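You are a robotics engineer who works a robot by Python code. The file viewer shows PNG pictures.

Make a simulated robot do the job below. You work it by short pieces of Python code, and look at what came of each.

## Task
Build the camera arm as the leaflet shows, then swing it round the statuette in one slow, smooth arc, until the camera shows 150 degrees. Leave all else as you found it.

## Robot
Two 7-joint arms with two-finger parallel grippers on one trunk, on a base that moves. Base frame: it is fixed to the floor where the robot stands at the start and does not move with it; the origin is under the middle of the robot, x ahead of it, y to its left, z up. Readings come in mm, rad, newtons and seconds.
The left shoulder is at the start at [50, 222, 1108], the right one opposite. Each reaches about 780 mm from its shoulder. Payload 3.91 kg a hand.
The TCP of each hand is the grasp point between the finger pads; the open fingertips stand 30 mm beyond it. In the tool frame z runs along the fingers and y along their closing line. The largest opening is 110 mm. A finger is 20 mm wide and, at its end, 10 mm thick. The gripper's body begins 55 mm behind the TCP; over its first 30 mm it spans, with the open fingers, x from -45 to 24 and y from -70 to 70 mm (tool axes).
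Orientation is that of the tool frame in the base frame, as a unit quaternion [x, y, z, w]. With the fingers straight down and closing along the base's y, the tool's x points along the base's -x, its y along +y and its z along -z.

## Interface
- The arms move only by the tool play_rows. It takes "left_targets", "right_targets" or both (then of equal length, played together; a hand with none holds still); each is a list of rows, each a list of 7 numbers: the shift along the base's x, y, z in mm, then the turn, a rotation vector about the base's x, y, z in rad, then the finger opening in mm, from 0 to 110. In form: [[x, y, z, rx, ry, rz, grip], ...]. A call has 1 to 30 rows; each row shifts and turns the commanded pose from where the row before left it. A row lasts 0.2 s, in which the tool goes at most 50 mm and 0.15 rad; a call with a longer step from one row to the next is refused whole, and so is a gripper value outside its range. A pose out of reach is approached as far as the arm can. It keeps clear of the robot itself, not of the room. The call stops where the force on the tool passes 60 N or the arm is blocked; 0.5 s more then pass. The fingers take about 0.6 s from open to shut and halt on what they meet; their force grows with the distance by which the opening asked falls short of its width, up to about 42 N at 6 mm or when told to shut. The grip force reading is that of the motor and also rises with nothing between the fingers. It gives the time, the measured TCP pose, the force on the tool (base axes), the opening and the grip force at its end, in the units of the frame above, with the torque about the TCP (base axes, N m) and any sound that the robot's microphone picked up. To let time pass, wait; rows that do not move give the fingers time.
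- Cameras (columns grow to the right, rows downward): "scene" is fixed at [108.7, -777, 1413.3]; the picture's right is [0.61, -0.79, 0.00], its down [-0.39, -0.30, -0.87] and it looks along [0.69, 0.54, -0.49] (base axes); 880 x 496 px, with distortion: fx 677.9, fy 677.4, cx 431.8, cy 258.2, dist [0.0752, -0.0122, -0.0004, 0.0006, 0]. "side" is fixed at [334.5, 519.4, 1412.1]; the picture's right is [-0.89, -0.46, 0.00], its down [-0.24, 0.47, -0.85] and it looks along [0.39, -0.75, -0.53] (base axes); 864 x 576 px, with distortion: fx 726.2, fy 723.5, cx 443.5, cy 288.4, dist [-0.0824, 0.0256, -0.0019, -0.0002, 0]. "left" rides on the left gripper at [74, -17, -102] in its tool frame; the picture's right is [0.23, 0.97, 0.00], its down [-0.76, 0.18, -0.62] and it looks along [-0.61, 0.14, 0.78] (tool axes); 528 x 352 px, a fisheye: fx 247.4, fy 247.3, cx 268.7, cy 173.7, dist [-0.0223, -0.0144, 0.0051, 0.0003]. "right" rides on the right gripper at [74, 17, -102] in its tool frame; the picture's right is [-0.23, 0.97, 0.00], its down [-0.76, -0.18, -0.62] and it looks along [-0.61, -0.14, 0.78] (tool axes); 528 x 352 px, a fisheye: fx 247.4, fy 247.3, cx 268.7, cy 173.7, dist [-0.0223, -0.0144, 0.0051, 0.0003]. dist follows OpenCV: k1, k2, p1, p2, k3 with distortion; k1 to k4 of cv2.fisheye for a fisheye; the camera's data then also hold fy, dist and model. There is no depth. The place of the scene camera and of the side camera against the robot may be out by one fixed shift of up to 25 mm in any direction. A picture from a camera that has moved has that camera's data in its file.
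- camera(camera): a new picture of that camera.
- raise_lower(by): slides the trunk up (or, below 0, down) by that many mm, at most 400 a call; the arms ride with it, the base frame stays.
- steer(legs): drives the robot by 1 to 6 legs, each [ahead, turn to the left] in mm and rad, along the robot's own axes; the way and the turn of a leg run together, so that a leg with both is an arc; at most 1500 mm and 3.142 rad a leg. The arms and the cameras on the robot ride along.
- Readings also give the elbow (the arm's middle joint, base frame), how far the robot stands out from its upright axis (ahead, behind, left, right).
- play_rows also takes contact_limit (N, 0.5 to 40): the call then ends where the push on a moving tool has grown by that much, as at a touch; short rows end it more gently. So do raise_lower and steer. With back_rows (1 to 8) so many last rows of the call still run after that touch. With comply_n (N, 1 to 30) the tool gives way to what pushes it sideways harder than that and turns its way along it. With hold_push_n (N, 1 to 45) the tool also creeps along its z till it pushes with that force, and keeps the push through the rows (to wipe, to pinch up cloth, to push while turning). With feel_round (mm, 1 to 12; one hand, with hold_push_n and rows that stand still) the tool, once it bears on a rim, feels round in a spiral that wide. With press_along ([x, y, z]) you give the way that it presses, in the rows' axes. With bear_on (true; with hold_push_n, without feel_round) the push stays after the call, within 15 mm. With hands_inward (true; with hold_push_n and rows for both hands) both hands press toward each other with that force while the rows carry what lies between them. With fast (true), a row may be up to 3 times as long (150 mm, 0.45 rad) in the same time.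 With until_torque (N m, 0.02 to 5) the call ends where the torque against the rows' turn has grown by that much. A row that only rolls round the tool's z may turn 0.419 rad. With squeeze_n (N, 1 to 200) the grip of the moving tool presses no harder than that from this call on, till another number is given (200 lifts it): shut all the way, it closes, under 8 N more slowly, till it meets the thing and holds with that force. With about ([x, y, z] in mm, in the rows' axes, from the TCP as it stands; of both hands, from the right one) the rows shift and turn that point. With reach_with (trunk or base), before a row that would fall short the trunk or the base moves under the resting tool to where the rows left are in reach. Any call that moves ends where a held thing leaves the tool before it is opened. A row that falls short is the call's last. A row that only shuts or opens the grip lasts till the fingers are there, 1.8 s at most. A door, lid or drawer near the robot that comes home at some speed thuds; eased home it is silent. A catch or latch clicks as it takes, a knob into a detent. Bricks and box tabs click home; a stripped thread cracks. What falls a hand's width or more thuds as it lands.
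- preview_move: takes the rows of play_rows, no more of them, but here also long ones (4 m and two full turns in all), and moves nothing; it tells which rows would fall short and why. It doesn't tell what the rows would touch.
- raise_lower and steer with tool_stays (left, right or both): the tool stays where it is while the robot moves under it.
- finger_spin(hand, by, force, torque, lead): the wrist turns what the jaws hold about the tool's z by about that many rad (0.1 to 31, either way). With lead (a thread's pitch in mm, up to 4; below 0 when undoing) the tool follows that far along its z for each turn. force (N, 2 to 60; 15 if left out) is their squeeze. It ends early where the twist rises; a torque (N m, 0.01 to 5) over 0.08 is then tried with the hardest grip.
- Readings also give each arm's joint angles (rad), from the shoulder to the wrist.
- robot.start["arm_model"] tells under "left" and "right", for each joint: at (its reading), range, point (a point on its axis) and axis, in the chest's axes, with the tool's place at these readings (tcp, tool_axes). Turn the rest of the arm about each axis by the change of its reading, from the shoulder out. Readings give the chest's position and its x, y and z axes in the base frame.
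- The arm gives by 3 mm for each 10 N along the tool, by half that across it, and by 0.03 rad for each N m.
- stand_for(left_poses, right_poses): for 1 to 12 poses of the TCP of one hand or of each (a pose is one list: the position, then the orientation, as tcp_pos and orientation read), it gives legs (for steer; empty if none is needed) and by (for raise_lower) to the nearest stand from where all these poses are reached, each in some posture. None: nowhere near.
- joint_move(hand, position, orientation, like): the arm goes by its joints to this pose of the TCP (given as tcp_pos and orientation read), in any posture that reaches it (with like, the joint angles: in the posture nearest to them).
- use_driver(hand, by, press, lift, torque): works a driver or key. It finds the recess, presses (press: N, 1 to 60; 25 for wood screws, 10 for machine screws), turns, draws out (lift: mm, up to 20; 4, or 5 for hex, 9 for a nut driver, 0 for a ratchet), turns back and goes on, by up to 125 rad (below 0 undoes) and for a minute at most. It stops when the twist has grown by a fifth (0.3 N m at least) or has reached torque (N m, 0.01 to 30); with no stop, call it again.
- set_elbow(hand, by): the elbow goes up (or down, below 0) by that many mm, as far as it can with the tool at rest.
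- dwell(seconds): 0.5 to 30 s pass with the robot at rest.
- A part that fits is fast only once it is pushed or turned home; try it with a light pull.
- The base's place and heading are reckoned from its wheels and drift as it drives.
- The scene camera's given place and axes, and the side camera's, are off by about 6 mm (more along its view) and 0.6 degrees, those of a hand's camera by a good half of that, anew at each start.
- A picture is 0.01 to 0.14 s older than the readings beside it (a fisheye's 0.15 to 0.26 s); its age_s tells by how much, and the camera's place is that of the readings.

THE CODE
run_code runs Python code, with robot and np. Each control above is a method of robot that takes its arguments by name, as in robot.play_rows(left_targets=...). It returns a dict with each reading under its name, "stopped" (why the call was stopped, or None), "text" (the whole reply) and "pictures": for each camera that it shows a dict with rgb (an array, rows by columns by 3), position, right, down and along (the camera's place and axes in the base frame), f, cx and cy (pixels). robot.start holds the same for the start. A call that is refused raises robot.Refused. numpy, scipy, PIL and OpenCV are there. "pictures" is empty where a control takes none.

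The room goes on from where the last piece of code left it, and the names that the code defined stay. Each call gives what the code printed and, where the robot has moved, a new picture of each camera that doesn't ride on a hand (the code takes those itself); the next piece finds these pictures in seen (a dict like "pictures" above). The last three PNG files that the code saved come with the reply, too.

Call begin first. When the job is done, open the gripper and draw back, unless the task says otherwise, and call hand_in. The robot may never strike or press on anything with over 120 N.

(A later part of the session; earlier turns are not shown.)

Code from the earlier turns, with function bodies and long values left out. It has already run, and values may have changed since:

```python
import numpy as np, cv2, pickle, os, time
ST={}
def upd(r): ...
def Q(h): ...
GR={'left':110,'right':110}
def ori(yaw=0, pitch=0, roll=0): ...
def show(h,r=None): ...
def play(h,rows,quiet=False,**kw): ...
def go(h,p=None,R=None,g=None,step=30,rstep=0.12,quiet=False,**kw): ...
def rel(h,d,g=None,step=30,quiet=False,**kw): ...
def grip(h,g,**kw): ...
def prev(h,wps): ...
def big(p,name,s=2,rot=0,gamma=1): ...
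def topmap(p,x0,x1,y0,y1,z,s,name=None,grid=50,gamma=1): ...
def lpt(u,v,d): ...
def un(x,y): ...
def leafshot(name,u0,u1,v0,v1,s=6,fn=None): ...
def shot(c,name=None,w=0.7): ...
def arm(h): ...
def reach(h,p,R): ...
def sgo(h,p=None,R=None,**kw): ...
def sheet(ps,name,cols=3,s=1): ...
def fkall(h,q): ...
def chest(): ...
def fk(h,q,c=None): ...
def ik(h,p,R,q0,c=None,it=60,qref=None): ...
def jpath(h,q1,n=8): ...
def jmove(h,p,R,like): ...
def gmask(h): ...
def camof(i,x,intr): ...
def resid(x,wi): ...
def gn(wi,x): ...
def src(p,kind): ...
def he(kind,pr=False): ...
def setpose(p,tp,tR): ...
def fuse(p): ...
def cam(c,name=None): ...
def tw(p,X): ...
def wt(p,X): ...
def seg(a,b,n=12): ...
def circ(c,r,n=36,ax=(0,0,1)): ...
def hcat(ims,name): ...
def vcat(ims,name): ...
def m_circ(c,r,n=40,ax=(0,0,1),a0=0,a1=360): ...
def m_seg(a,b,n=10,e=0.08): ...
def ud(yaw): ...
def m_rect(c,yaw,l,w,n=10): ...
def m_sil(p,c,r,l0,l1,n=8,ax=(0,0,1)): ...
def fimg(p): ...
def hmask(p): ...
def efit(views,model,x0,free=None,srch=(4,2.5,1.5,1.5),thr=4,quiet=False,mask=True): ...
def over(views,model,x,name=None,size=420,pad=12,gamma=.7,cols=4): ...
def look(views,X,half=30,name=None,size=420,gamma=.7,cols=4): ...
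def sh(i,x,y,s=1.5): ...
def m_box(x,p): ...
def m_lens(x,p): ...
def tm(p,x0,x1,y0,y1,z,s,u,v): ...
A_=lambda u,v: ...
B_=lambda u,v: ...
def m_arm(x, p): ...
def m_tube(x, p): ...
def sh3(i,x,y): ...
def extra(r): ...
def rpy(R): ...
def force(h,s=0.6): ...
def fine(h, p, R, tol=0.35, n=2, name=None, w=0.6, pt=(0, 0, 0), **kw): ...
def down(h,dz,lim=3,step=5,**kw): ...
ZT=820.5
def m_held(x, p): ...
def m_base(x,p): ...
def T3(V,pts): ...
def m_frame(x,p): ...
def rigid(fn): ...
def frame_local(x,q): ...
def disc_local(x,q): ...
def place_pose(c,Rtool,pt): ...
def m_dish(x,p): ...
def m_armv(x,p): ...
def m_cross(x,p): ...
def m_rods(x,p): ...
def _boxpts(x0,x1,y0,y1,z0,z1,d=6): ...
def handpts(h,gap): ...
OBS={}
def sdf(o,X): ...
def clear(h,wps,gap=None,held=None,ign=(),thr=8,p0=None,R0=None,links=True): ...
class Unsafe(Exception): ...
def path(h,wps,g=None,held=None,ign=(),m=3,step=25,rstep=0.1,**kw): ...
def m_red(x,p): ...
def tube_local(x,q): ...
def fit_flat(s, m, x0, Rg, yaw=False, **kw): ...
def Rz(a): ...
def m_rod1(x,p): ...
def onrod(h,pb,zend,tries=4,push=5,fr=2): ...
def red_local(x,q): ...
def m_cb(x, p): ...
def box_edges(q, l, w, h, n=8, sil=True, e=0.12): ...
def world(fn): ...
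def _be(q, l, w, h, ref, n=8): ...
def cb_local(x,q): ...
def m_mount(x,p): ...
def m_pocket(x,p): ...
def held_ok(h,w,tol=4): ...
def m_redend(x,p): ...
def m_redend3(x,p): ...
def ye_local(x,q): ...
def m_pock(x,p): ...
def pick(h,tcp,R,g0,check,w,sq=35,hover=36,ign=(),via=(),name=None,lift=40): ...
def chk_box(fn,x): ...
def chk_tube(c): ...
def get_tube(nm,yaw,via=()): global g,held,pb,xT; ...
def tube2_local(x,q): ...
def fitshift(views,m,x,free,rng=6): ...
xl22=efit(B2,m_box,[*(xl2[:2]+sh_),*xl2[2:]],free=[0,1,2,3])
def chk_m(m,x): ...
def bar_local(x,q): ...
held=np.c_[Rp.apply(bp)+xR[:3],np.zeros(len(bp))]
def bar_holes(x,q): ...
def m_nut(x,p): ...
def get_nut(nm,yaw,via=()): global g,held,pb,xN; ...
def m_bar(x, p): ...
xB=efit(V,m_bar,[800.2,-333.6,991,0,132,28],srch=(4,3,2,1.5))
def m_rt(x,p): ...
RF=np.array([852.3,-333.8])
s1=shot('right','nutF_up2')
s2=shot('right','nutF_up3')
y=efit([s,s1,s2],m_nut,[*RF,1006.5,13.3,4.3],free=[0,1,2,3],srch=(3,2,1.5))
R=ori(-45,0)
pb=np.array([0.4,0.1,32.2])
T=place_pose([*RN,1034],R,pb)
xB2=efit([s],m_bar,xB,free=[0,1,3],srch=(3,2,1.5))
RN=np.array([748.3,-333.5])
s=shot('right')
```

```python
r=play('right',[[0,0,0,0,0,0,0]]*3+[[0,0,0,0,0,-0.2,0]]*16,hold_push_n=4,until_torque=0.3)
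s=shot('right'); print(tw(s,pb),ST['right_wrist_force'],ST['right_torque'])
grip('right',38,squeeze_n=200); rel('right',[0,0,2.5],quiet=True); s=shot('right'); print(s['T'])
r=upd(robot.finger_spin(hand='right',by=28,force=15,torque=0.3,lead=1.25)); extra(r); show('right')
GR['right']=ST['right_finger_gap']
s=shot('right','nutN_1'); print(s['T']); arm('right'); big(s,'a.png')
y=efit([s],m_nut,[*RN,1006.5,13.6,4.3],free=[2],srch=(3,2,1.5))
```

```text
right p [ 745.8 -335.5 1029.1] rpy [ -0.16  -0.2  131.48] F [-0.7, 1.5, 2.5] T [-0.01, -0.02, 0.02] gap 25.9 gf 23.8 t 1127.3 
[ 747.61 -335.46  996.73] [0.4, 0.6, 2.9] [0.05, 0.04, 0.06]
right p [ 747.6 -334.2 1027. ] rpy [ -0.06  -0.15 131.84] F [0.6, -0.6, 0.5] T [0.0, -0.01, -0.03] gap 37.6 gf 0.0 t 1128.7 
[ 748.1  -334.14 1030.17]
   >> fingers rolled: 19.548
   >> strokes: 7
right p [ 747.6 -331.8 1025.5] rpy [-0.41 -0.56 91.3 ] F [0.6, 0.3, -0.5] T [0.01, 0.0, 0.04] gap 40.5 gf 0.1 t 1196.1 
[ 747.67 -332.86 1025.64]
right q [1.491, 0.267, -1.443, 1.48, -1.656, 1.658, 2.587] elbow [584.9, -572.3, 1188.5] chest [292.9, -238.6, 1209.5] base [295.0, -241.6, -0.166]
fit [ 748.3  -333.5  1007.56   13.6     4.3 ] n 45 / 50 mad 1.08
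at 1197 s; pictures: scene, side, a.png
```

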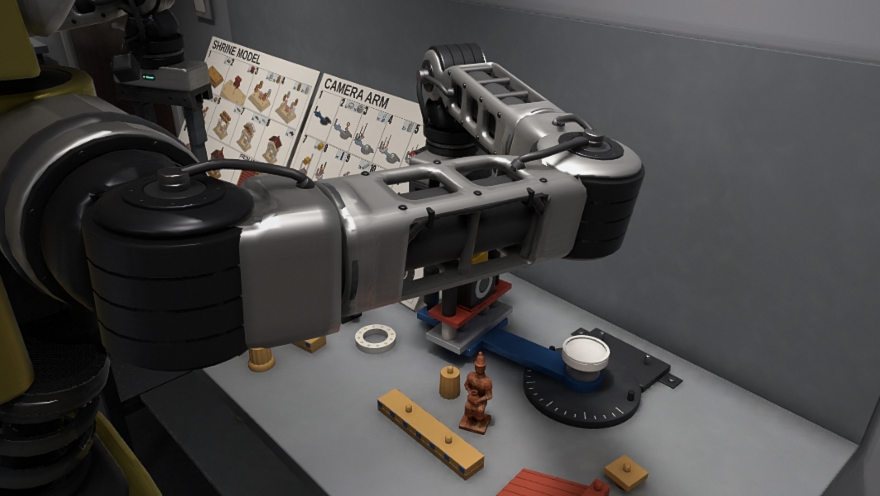

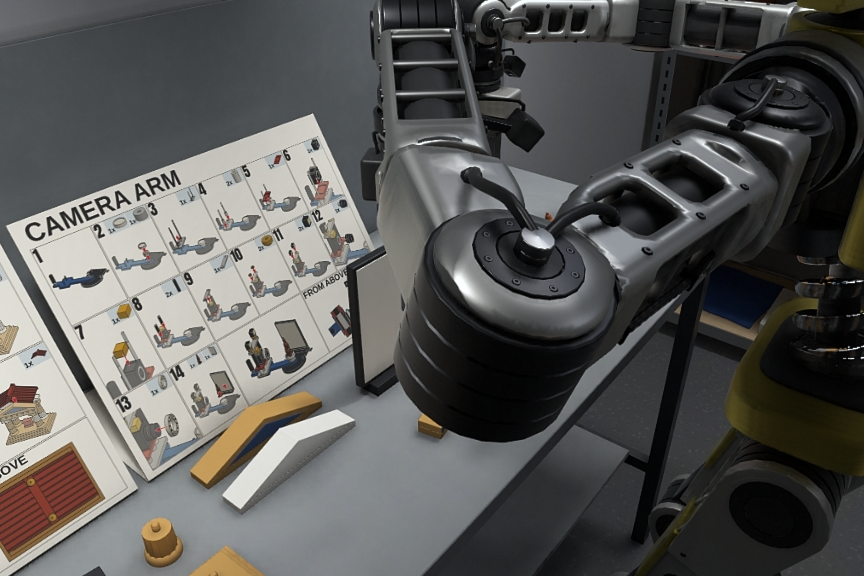

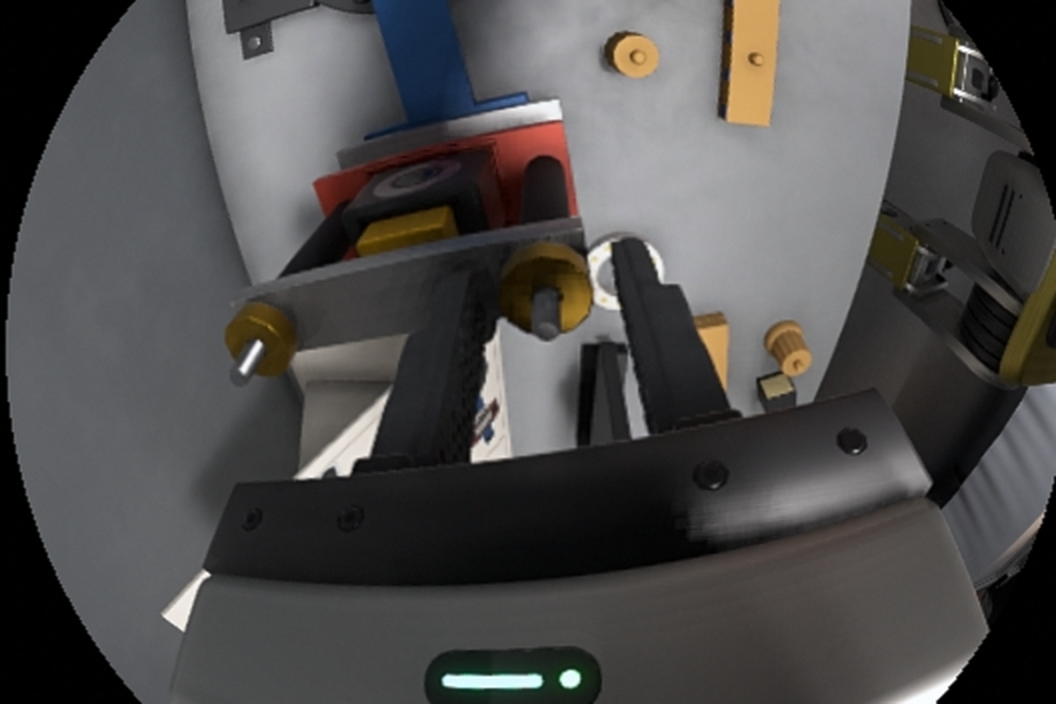

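```python
r=upd(robot.finger_spin(hand='right',by=9,force=15,torque=0.3,lead=1.25)); extra(r); show('right')
GR['right']=ST['right_finger_gap']
s=shot('right','nutN_2'); print(s['T']); arm('right'); big(s,'a.png')
y=efit([s],m_nut,[*RN,1006.5,13.6,4.3],free=[2],srch=(3,2,1.5))
```

```text
>> fingers rolled: 3.211
   >> strokes: 5
   >> stopped: the twist at the wrist rose to the torque asked for
right p [ 747.6 -333.8 1023.7] rpy [ -0.18   0.64 -93.49] F [-0.4, 1.0, -0.2] T [-0.01, 0.0, 0.01] gap 39.9 gf 0.1 t 1236.7 STOP the twist at the wrist rose to the torque asked for
[ 747.19 -333.81 1023.8 ]
right q [1.518, 0.271, -1.484, 1.475, -1.62, 1.63, -0.473] elbow [584.6, -569.4, 1196.8] chest [292.9, -238.6, 1209.5] base [295.0, -241.6, -0.166]
fit [ 748.3 -333.5 1007.1   13.6    4.3] n 48 / 50 mad 0.98
at 1237 s; pictures: scene, side, a.png
```

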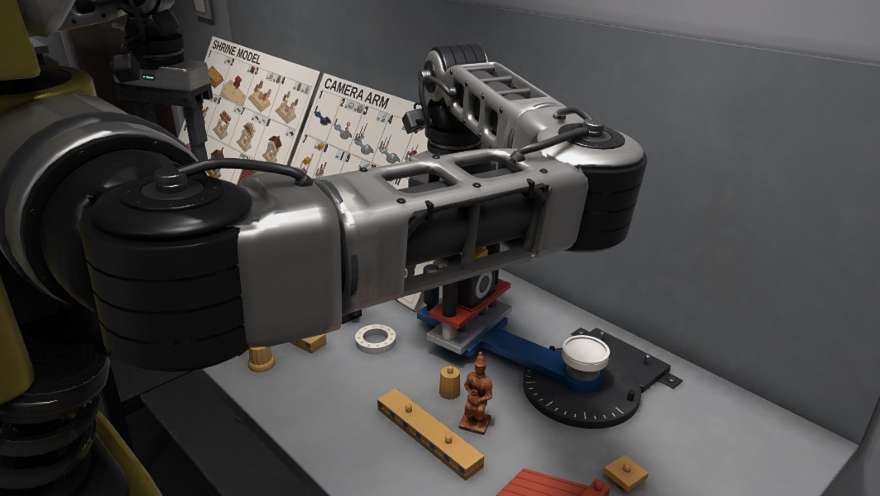

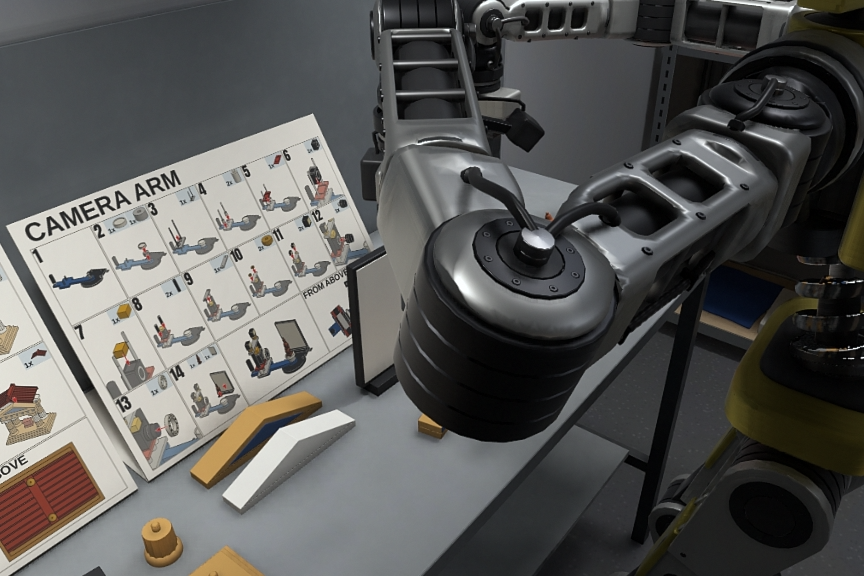

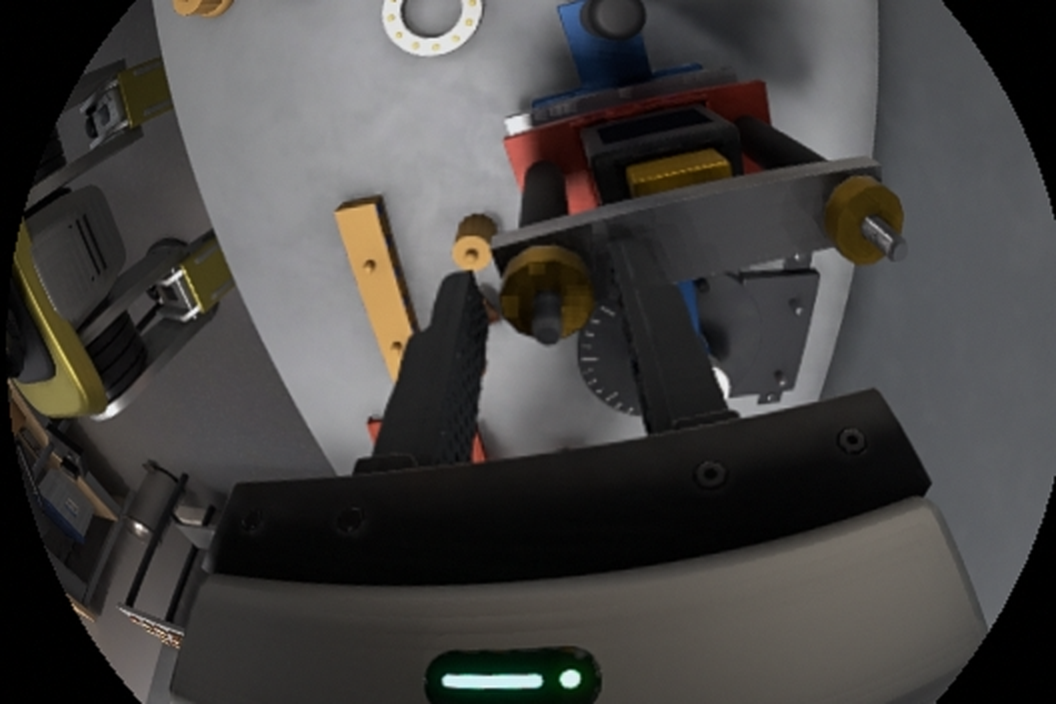

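```python
rel('right',[0,0,55],g=40,step=10,contact_limit=6,squeeze_n=200)
OBS['nutN']=('cyl',*RN,14,1007)
s=shot('right','nutN_up')
path('right',[(np.array([770,-400,1085.]),ori(-50,0))],g=60)
s1=shot('right','nutN_up2')
path('right',[(np.array([690,-440,1075.]),ori(-10,0))],g=60)
s2=shot('right','nutN_up3')
yN=efit([s,s1,s2],m_nut,[*RN,1006.5,13.6,4.3],free=[0,1,2,3],srch=(3,2,1.5))
yF=efit([s,s1,s2],m_nut,[*RF,1006.5,13.6,4.3],free=[0,1,2,3],srch=(3,2,1.5))
vcat([over([s,s1,s2],m_nut,yN),over([s,s1,s2],m_nut,yF)],'b.png')
path('right',[(np.array([660,-641,1060.]),ori(-60,0))],g=60)
path('left',[(np.array([610,-60,990.]),ori(10,0)),(np.array([600,-85,935.]),ori(0,0))],g=60)
a0=shot('left','la1_0'); big(a0,'a.png')
```

```text
right p [ 747.2 -334.4 1078.7] rpy [ -0.18   0.64 -93.49] F [0.1, -0.2, 0.0] T [0.03, 0.01, 0.0] gap 39.9 gf 0.1 t 1240.1 
right at [ 768.9 -399.9 1084.6] [  0.06   0.15 -50.05] elbow [570.3, -605.1, 1223.4] chest z 1209.5
right at [ 690.5 -438.3 1075.1] [-0.1  -0.12 -9.87] elbow [523.4, -665.8, 1214.2] chest z 1209.5
fit [ 747.68 -334.5  1006.34   13.64    4.3 ] n 141 / 150 mad 0.61
fit [ 851.21 -332.64 1006.29   13.64    4.3 ] n 98 / 150 mad 0.56
right at [ 659.5 -644.  1060.7] [ -0.07   0.36 -60.16] elbow [391.3, -750.5, 1204.3] chest z 1209.5
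left at [598.3 -86.5 936. ] [-0.23 -0.11  0.  ] elbow [566.5, 201.7, 1168.2] chest z 1212.7
at 1251 s; pictures: scene, side, b.png, a.png
```

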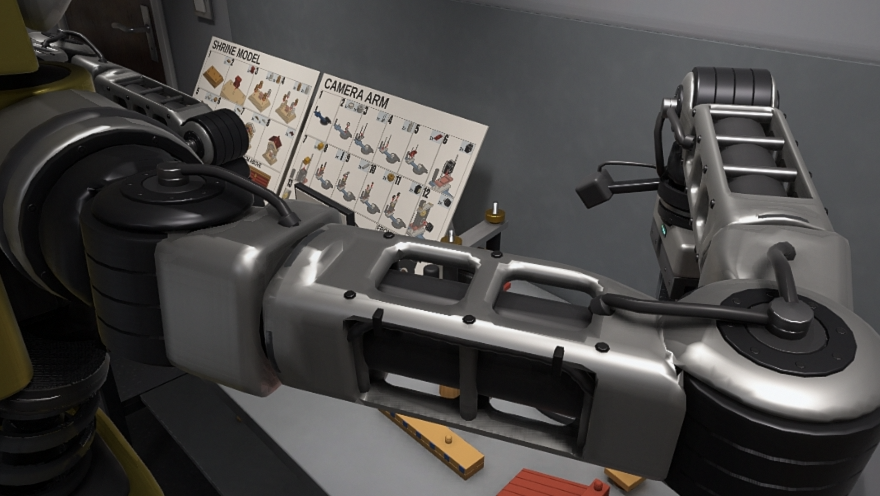

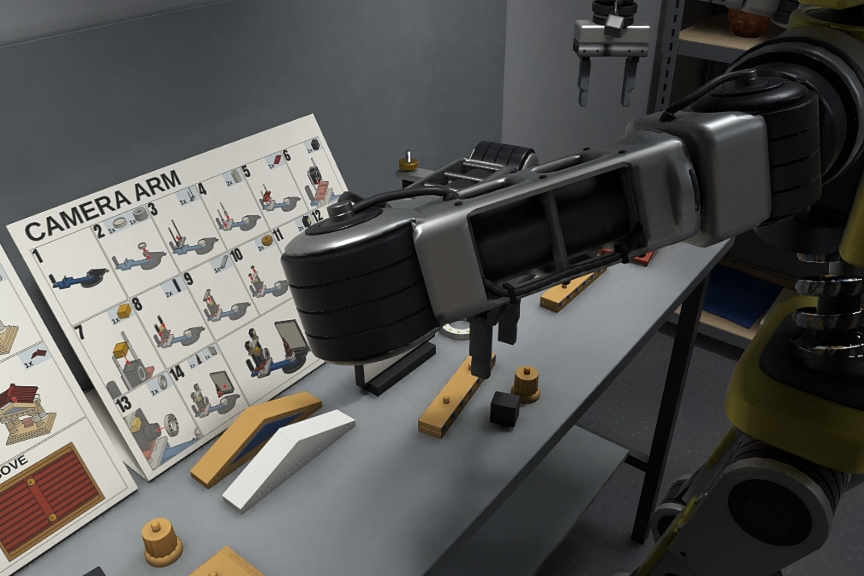

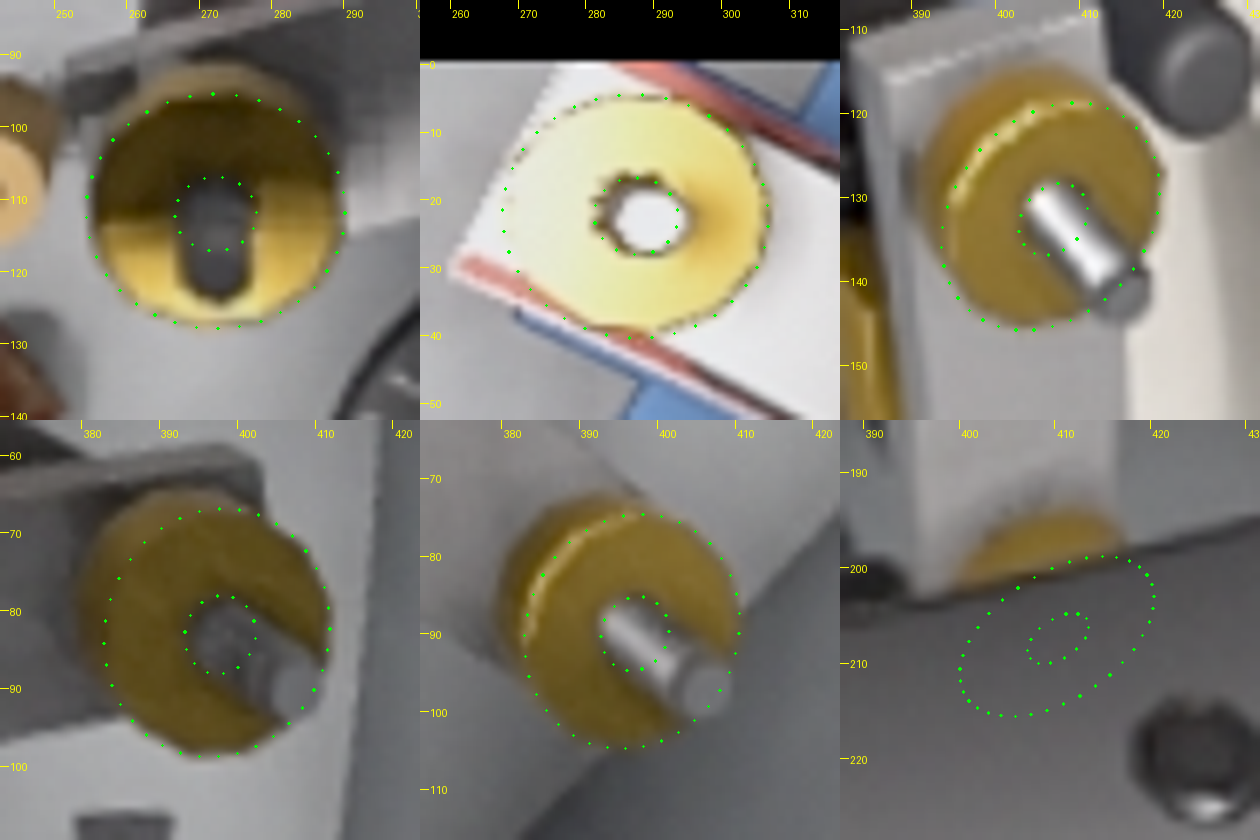

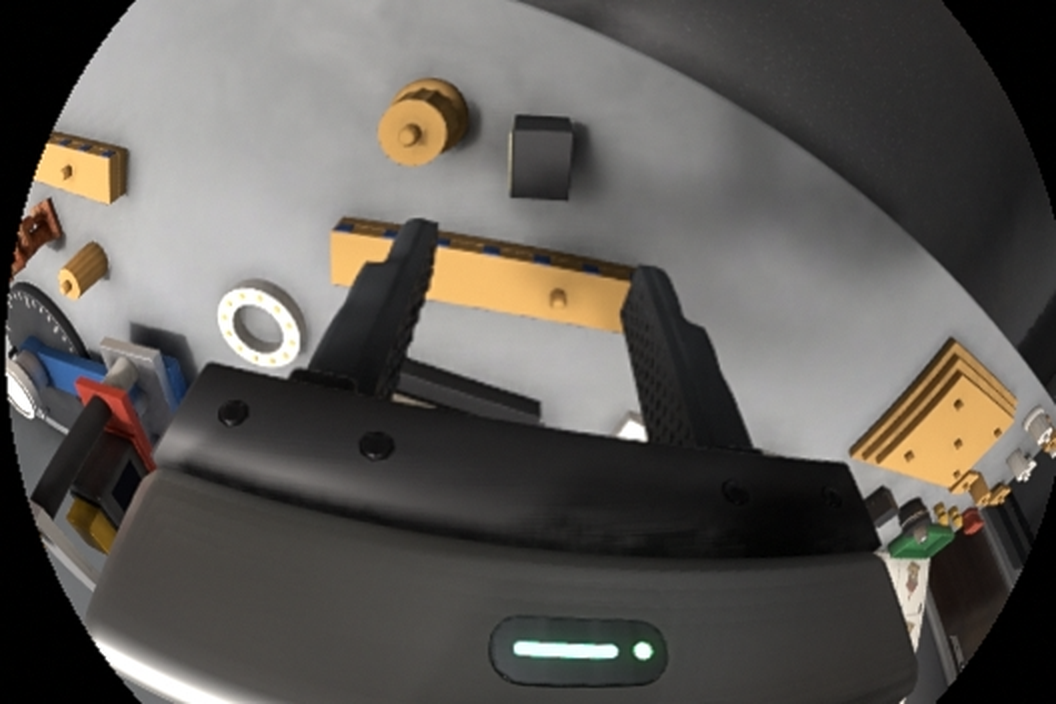

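```python
path('left',[(np.array([590,-75,925.]),ori(50,0))],g=60)
a1=shot('left','la1_1')
path('left',[(np.array([582,-85,915.]),ori(98,0))],g=60)
a2=shot('left','la1_2')
print(xl22)
def m_boxw(x,p): # cx,cy,ztop,yaw,l,w,h : visible edges
    u,v=ud(x[3]); c=np.array(x[:3]); l,w,h=x[4:7]; out=[m_rect(c,x[3],l,w,n=10)]
    cam=p['position']
    k=[c+u*l/2*a+v*w/2*b for a,b in((1,1),(-1,1),(-1,-1),(1,-1))]; nrm=[v,-u,-v,u]
    vis=[(cam-k[i])@nrm[i]>12 for i in range(4)]
    for i in range(4):
        if vis[i] or vis[i-1]: out.append(m_seg(k[i],k[i]-[0,0,h],6,0.15))
    return np.concatenate(out)
def m_top(x,p): return m_rect(x[:3],x[3],x[4],x[5],n=10)
xL1=efit([a0,a1,a2],m_top,[580,-92,849.4,10,30,24],srch=(5,3,2,1.5))
over([a0,a1,a2],m_top,xL1,'a.png',size=500,gamma=.5,pad=22)
```

```text
left at [592.2 -73.  923.5] [ 0.3   0.11 49.8 ] elbow [552.1, 211.4, 1158.0] chest z 1212.7
left at [580.3 -85.8 916.3] [-0.23  0.26 98.03] elbow [558.3, 201.6, 1140.6] chest z 1210.0
[802.01 314.85 849.35 -17.33  29.34  24.15]
fit [582.77 -87.55 850.01  10.71  29.28  23.53] n 118 / 120 mad 0.42
at 1257 s; pictures: scene, side, a.png
```

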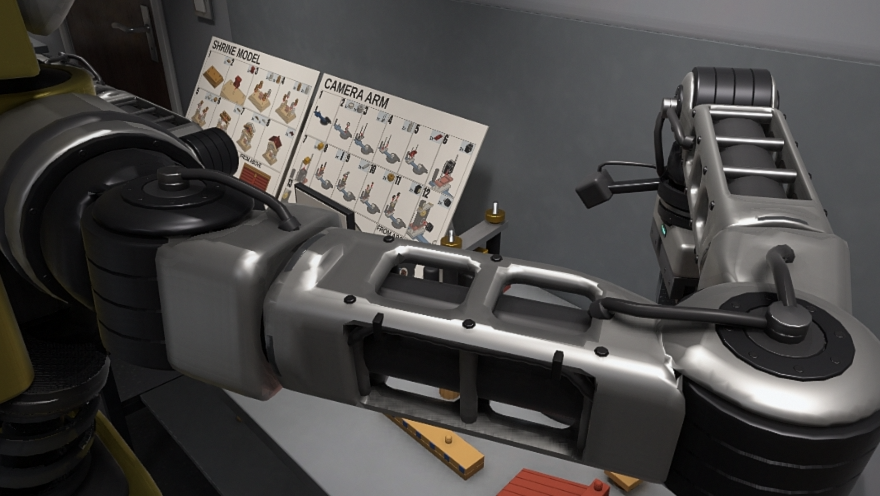

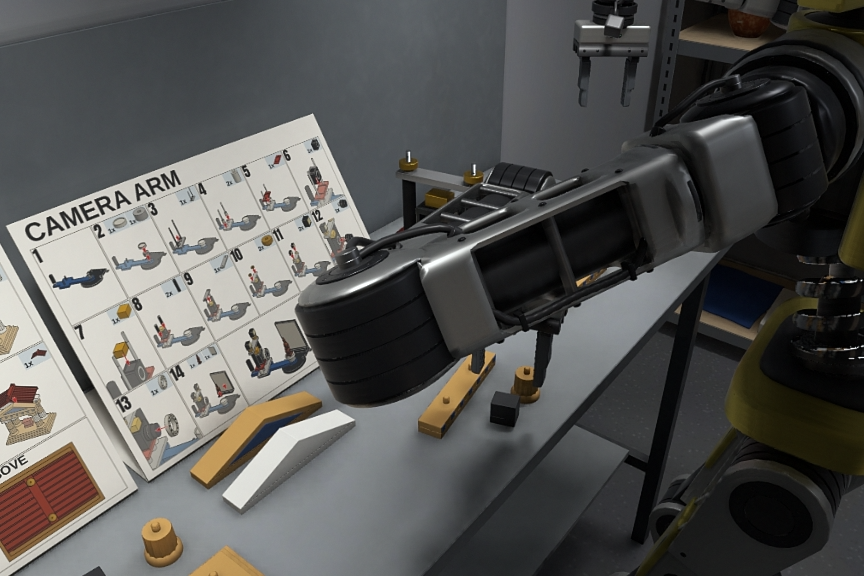

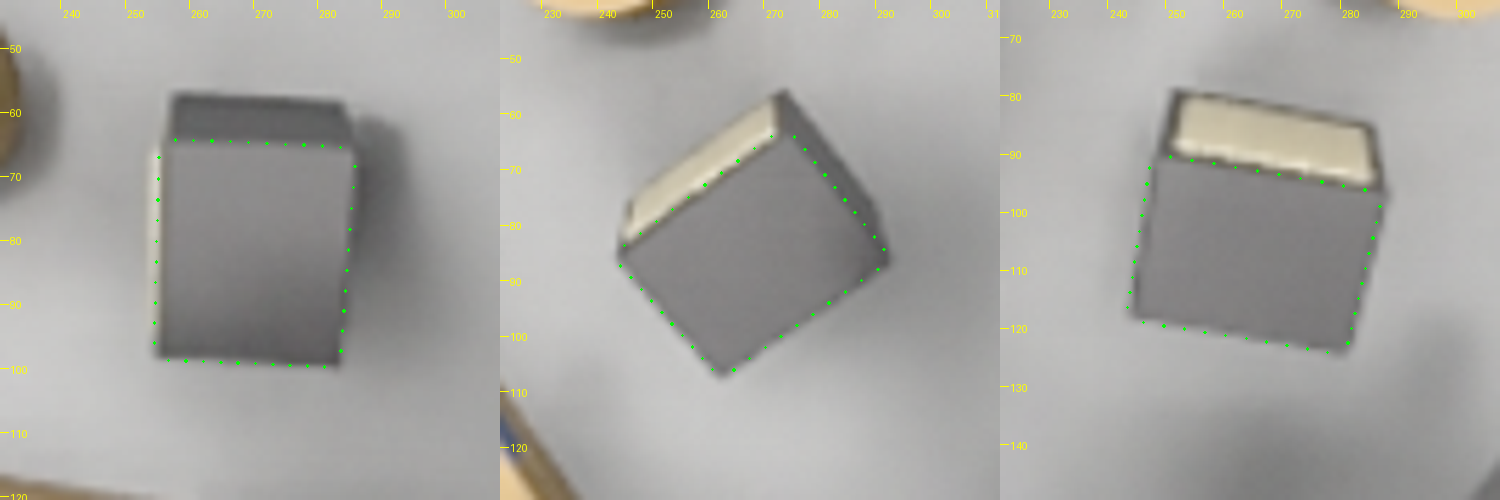

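```python
OBS.pop('lamp1',None)
R=ori(90+xL1[3],0); tcp=np.array([xL1[0],xL1[1],857.])
g=pick('left',tcp,R,46,chk_m(m_top,xL1),30,sq=35,hover=26,name='g_lamp1',lift=50)
s=shot('left','h_lamp1')
def mh_top(x,p): # in tool frame: x,y,z,yaw ; lamp long side along tool y
    M=m_rect(x[:3],x[3],x[4],x[5],n=10); return np.c_[tw(p,M[:,:3]),p['R'].apply(M[:,3:])]
x0=np.r_[wt(g,xL1[:3]),90,xL1[4:6]]; print(x0)
xh=efit([s],mh_top,x0,free=[0,1,3],srch=(3,2,1.5)); over([s],mh_top,xh,'a.png',size=600,gamma=.5,pad=22)
```

```text
left at [585.1 -87.8 887.4] [ -0.1   -0.23 100.87] elbow [561.4, 195.3, 1130.9] chest z 1209.9
fine err [ 1.05  0.41 -0.33] [-0.26 -0.03 -0.09]
fit [583.28 -88.38 850.01  10.71  29.28  23.53] n 36 / 40 mad 0.39
  close: {('finger', 'table'): (6.5, [583.0, -88.0, 857.0])}
fit [583.06 -88.9  850.01  10.71  29.28  23.53] n 37 / 40 mad 0.68
pre-grasp [582.35 -87.96 857.36] offset [ 0.3  -1.35]
left p [581.8 -88.4 857. ] rpy [ -0.1   -0.23 100.87] F [0.1, 0.8, -0.1] T [-0.02, 0.01, 0.03] gap 29.2 gf 32.5 t 1263.5 
[-0.29 -0.22  7.32 90.   29.28 23.53]
fit [ 0.75 -0.27  7.32 93.39 29.28 23.53] n 20 / 40 mad 0.82
at 1267 s; pictures: scene, side, a.png
```

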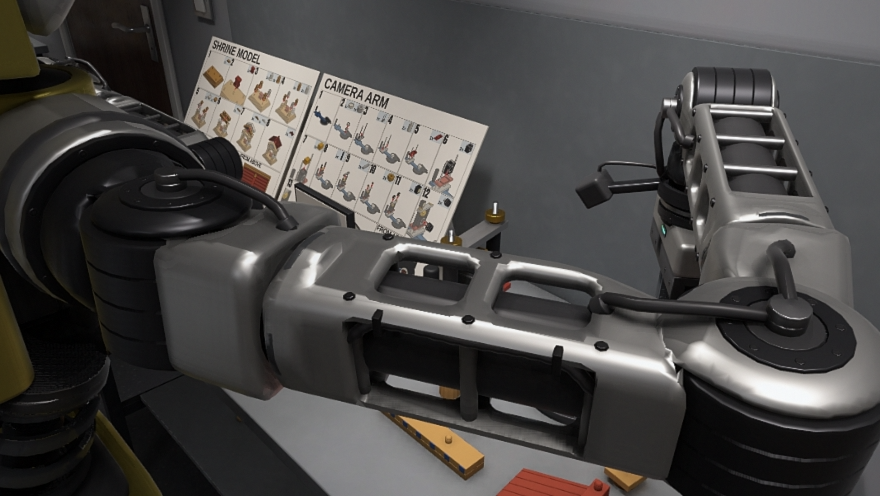

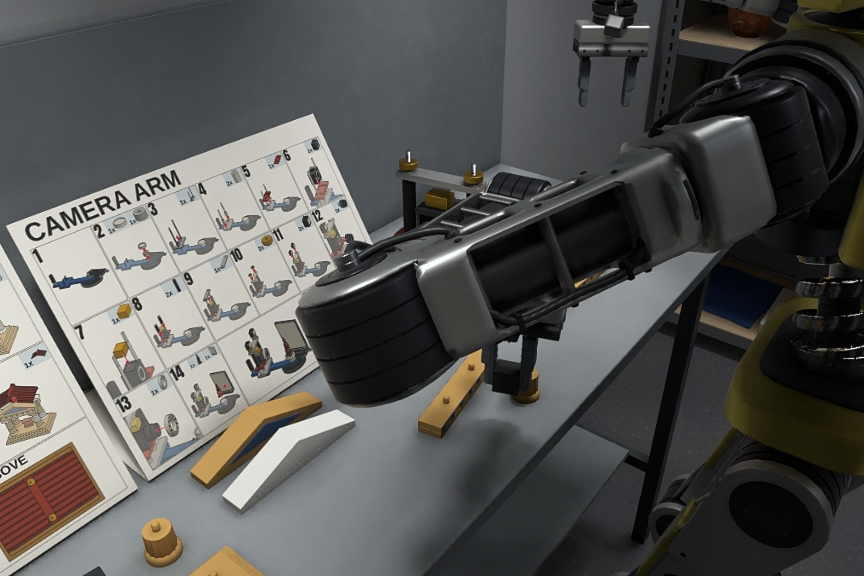

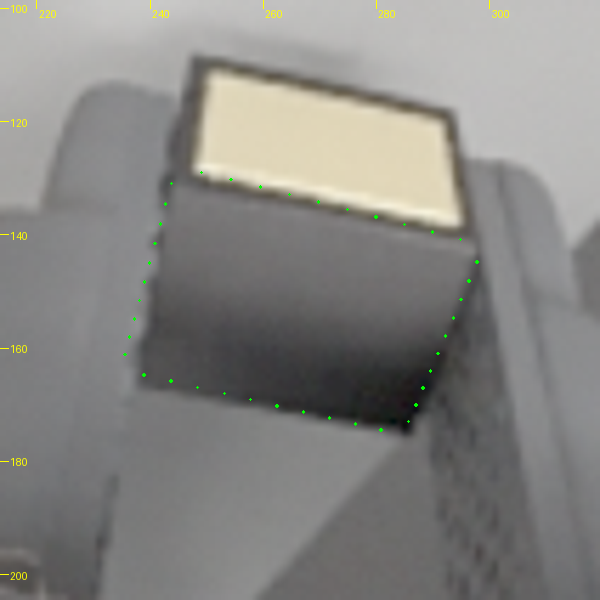

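```python
def mh_lamp(x,p): # tool frame: cx,cy,ztop,depth,height ; front at +x
    cx,cy,zt,d,h=x[:5]; xf=cx+d/2; xb=cx-d/2
    M=np.concatenate([m_seg([xb,cy-12,zt],[xb,cy+12,zt],10),m_seg([xf,cy-13,zt+h],[xf,cy+13,zt+h],10),m_seg([xf,cy-15,zt+h*.55],[xf,cy-15,zt+h],6),m_seg([xf,cy+15,zt+h*.55],[xf,cy+15,zt+h],6)])
    return np.c_[tw(p,M[:,:3]),p['R'].apply(M[:,3:])]
zb=wt(g,[xL1[0],xL1[1],ZT])[2]; print(zb)
for h in (28,29,30):
    xh=efit([s],mh_lamp,[0,0,zb-h,24,h],free=[0,1,3],srch=(3,2,1.5),mask=False)
over([s],mh_lamp,xh,'a.png',size=600,gamma=.5,pad=22)
```

```text
36.828221259884195
fit [-0.7   0.14  8.83 24.54 28.  ] n 32 / 32 mad 0.26
fit [-0.32  0.15  7.83 23.77 29.  ] n 32 / 32 mad 0.23
fit [ 0.07  0.12  6.83 23.   30.  ] n 32 / 32 mad 0.25
at 1267 s; pictures: a.png
```

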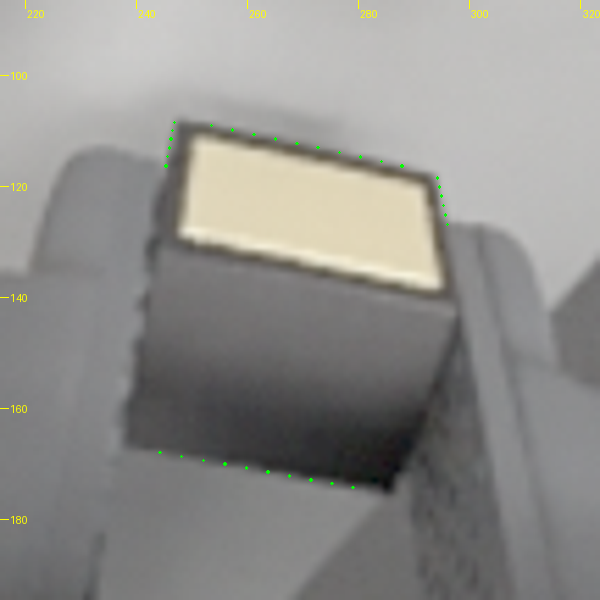

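```python
pb=np.array([-0.4,0.1,36.8]); held=np.array([[0,0,22,22]])
R=ori(90.8,0)
path('left',[(np.array([585,-90,1000.]),ori(98,0)),(np.array([620,-170,1090.]),ori(94,0)),(np.array([790,-315,1090.]),R)],held=held)
b0=shot('left','lm_0')
path('left',[(np.array([851.5,-322,1085.]),R)],held=held)
b1=shot('left','lm_1'); arm('left')
yN=efit([b0,b1],m_nut,[*yN[:2],1006.3,13.64,4.3],free=[0,1],srch=(3,2,1.5))
yF=efit([b0,b1],m_nut,[*yF[:2],1006.3,13.64,4.3],free=[0,1],srch=(3,2,1.5))
vcat([over([b0,b1],m_nut,yN),over([b0,b1],m_nut,yF)],'b.png'); big(b1,'a.png')
```

```text
left at [ 790.6 -313.3 1089.2] [ 0.    0.32 90.65] elbow [676.4, -49.3, 1233.3] chest z 1213.2
left at [ 850.9 -322.2 1085.6] [ 0.4  -0.08 90.57] elbow [664.3, -105.6, 1237.7] chest z 1213.2
left q [1.648, -0.035, -1.454, 0.73, -1.6, 1.707, -0.627] elbow [665.9, -102.2, 1237.3] chest [293.0, -239.1, 1213.2] base [295.0, -241.6, -0.166]
fit [ 747.48 -334.56 1006.3    13.64    4.3 ] n 94 / 100 mad 0.44
fit [ 851.07 -333.42 1006.3    13.64    4.3 ] n 97 / 100 mad 0.52
at 1273 s; pictures: scene, side, b.png, a.png
```

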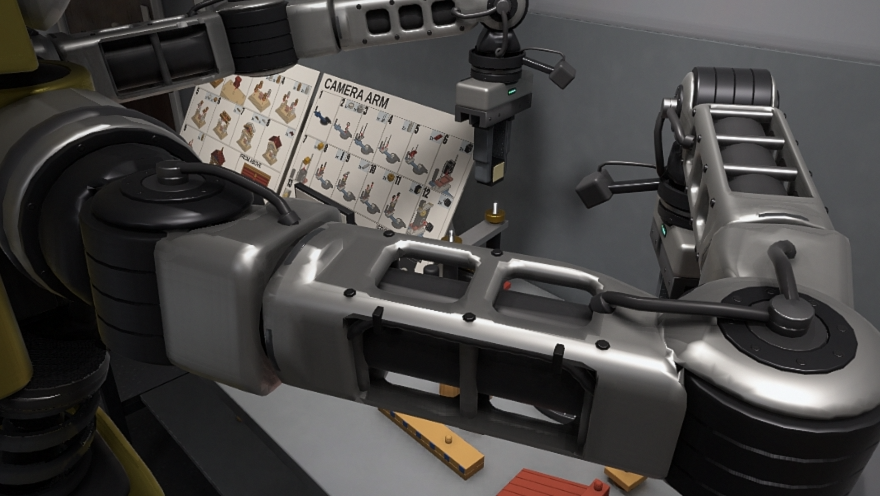

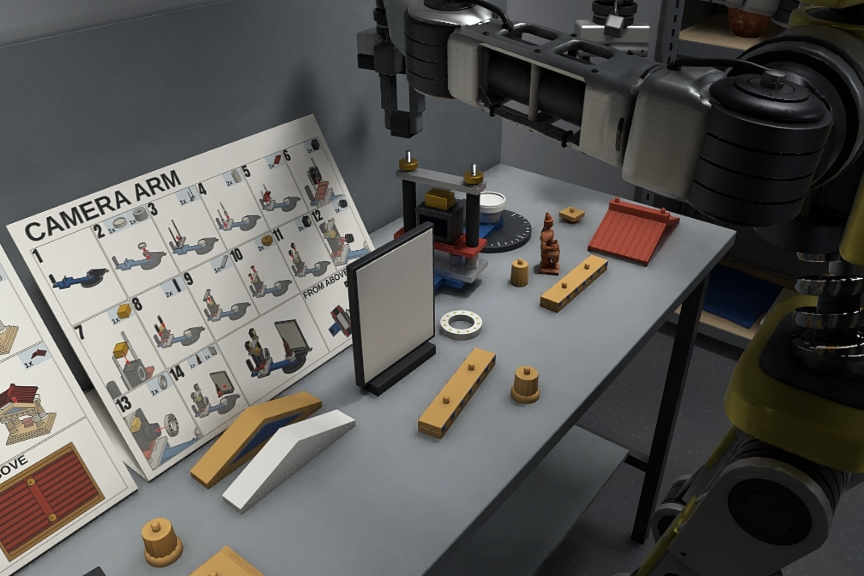

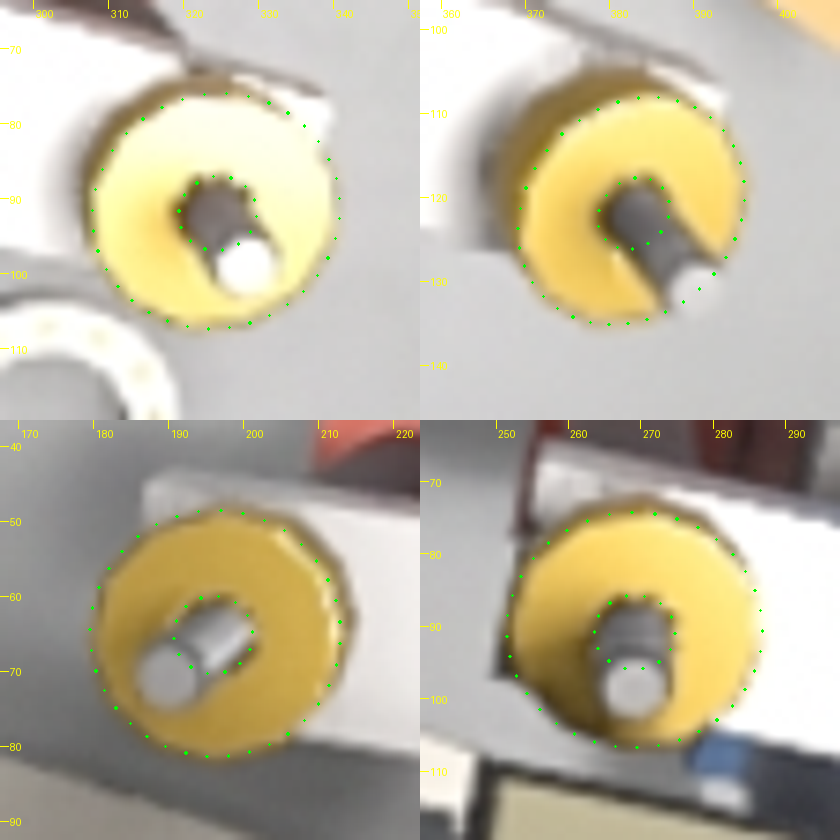

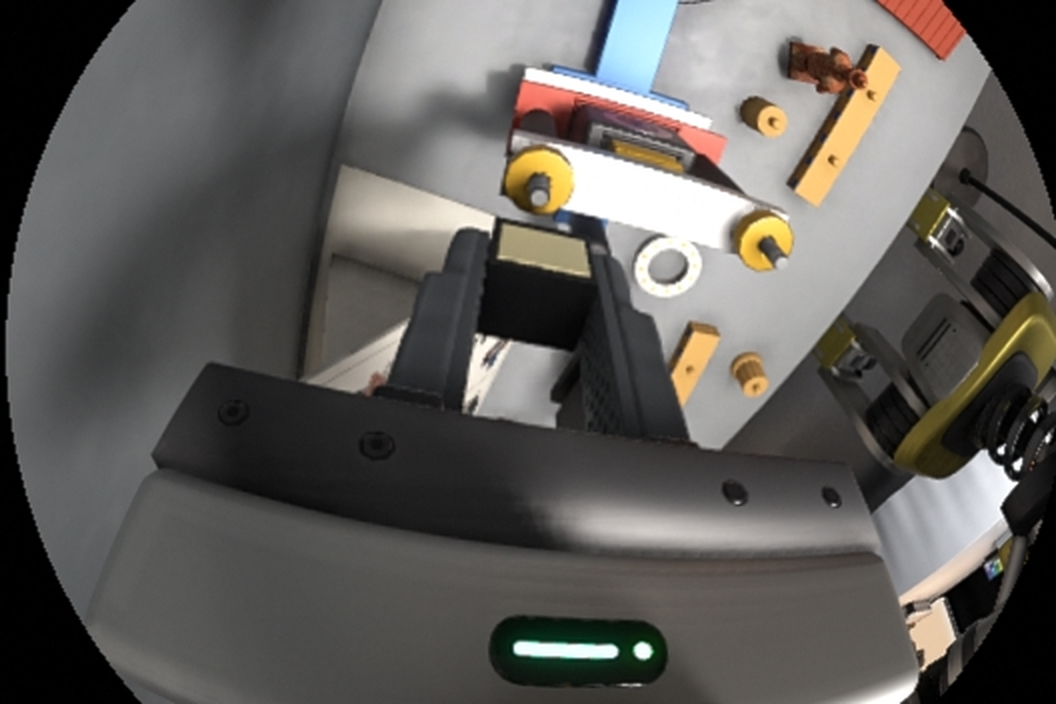

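```python
RN=np.array([747.5,-334.5]); RF=np.array([851.2,-333.3]); R=ori(90.65,0)
path('left',[(place_pose([*RF,1030],R,pb),R)],held=held,ign=('rodF','nutF'))
s=fine('left',[*RF,1025.5],R,pt=pb,n=2); print(tw(s,pb))
r=down('left',21,lim=3,step=1); s=shot('left'); print(tw(s,pb),ST['left_wrist_force'],ST['left_torque']); big(s,'a.png')
```

```text
left at [ 851.9 -334.7 1067.4] [-0.08 -0.24 90.73] elbow [659.4, -118.3, 1229.1] chest z 1213.2
fine err [ 0.36 -0.37 -0.18] [ 0.12  0.15 -0.06]
[ 850.93 -333.01 1025.68]
   >> stopped in row 6 (left hand): the force on the tool changed by as much as was asked; the commanded pose now lies on the row's line, as far along as the tool got
left p [ 851.8 -335.  1059.3] rpy [-0.08  0.08 90.73] F [0.4, 0.4, 0.2] T [0.03, 0.0, -0.02] gap 29.2 gf 33.1 t 1278.2 STOP stopped in row 6 (left hand): the force on the tool changed by as much as was asked; the commanded pose now lies on the row's line, as far along as the tool got
[ 851.06 -335.25 1022.37] [0.1, 0.6, 0.2] [0.0, -0.02, 0.0]
at 1279 s; pictures: scene, side, a.png
```

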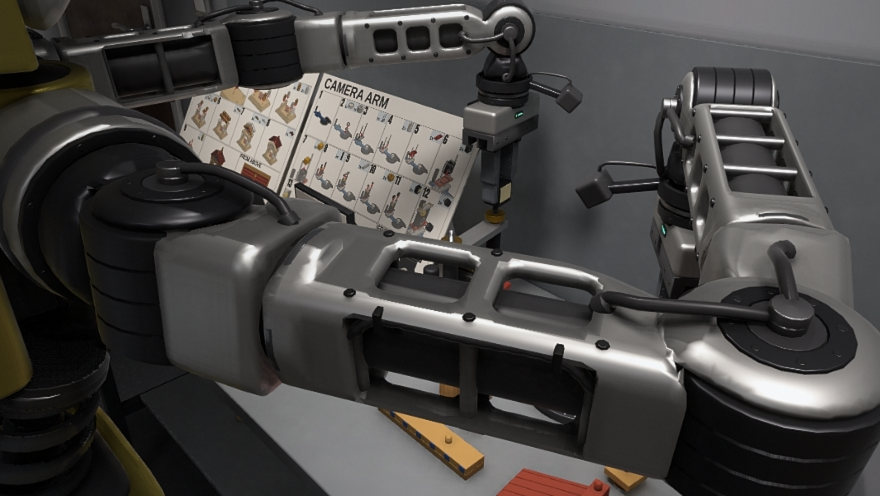

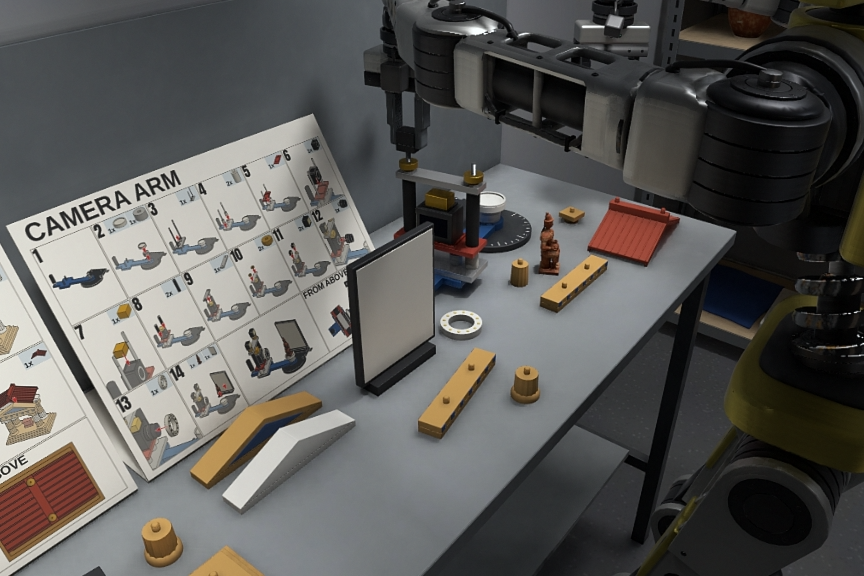

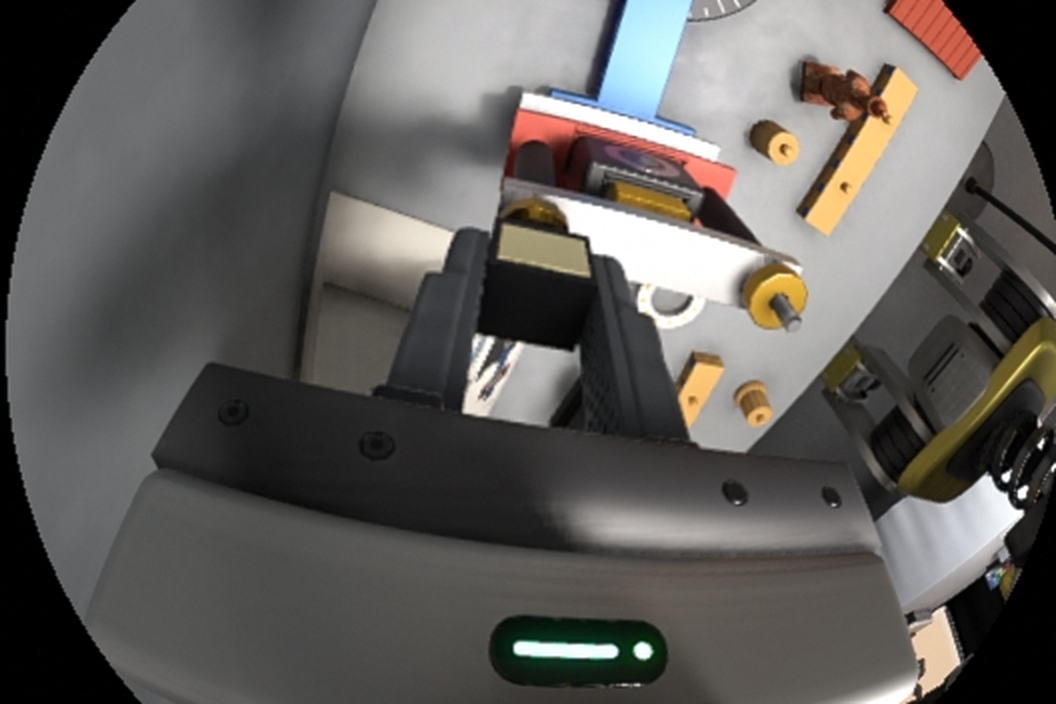

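```python
rel('left',[0.1,1.9,1.5],quiet=True); s=shot('left'); print(tw(s,pb))
r=down('left',20,lim=3,step=1); s=shot('left'); print(tw(s,pb),ST['left_wrist_force'],ST['left_torque']); big(s,'a.png')
```

```text
[ 850.35 -333.35 1024.12]
   >> heard: snap
   >> stopped in row 14 (left hand): the force on the tool changed by as much as was asked; the commanded pose now lies on the row's line, as far along as the tool got
left p [ 851.7 -333.6 1049.4] rpy [-0.16  0.   90.73] F [0.0, -0.6, -0.3] T [0.14, 0.04, 0.01] gap 29.2 gf 32.9 t 1283.5 STOP stopped in row 14 (left hand): the force on the tool changed by as much as was asked; the commanded pose now lies on the row's line, as far along as the tool got
[ 851.19 -332.73 1012.8 ] [-0.1, -0.1, -0.5] [0.11, 0.07, -0.01]
at 1284 s; pictures: scene, side, a.png
```

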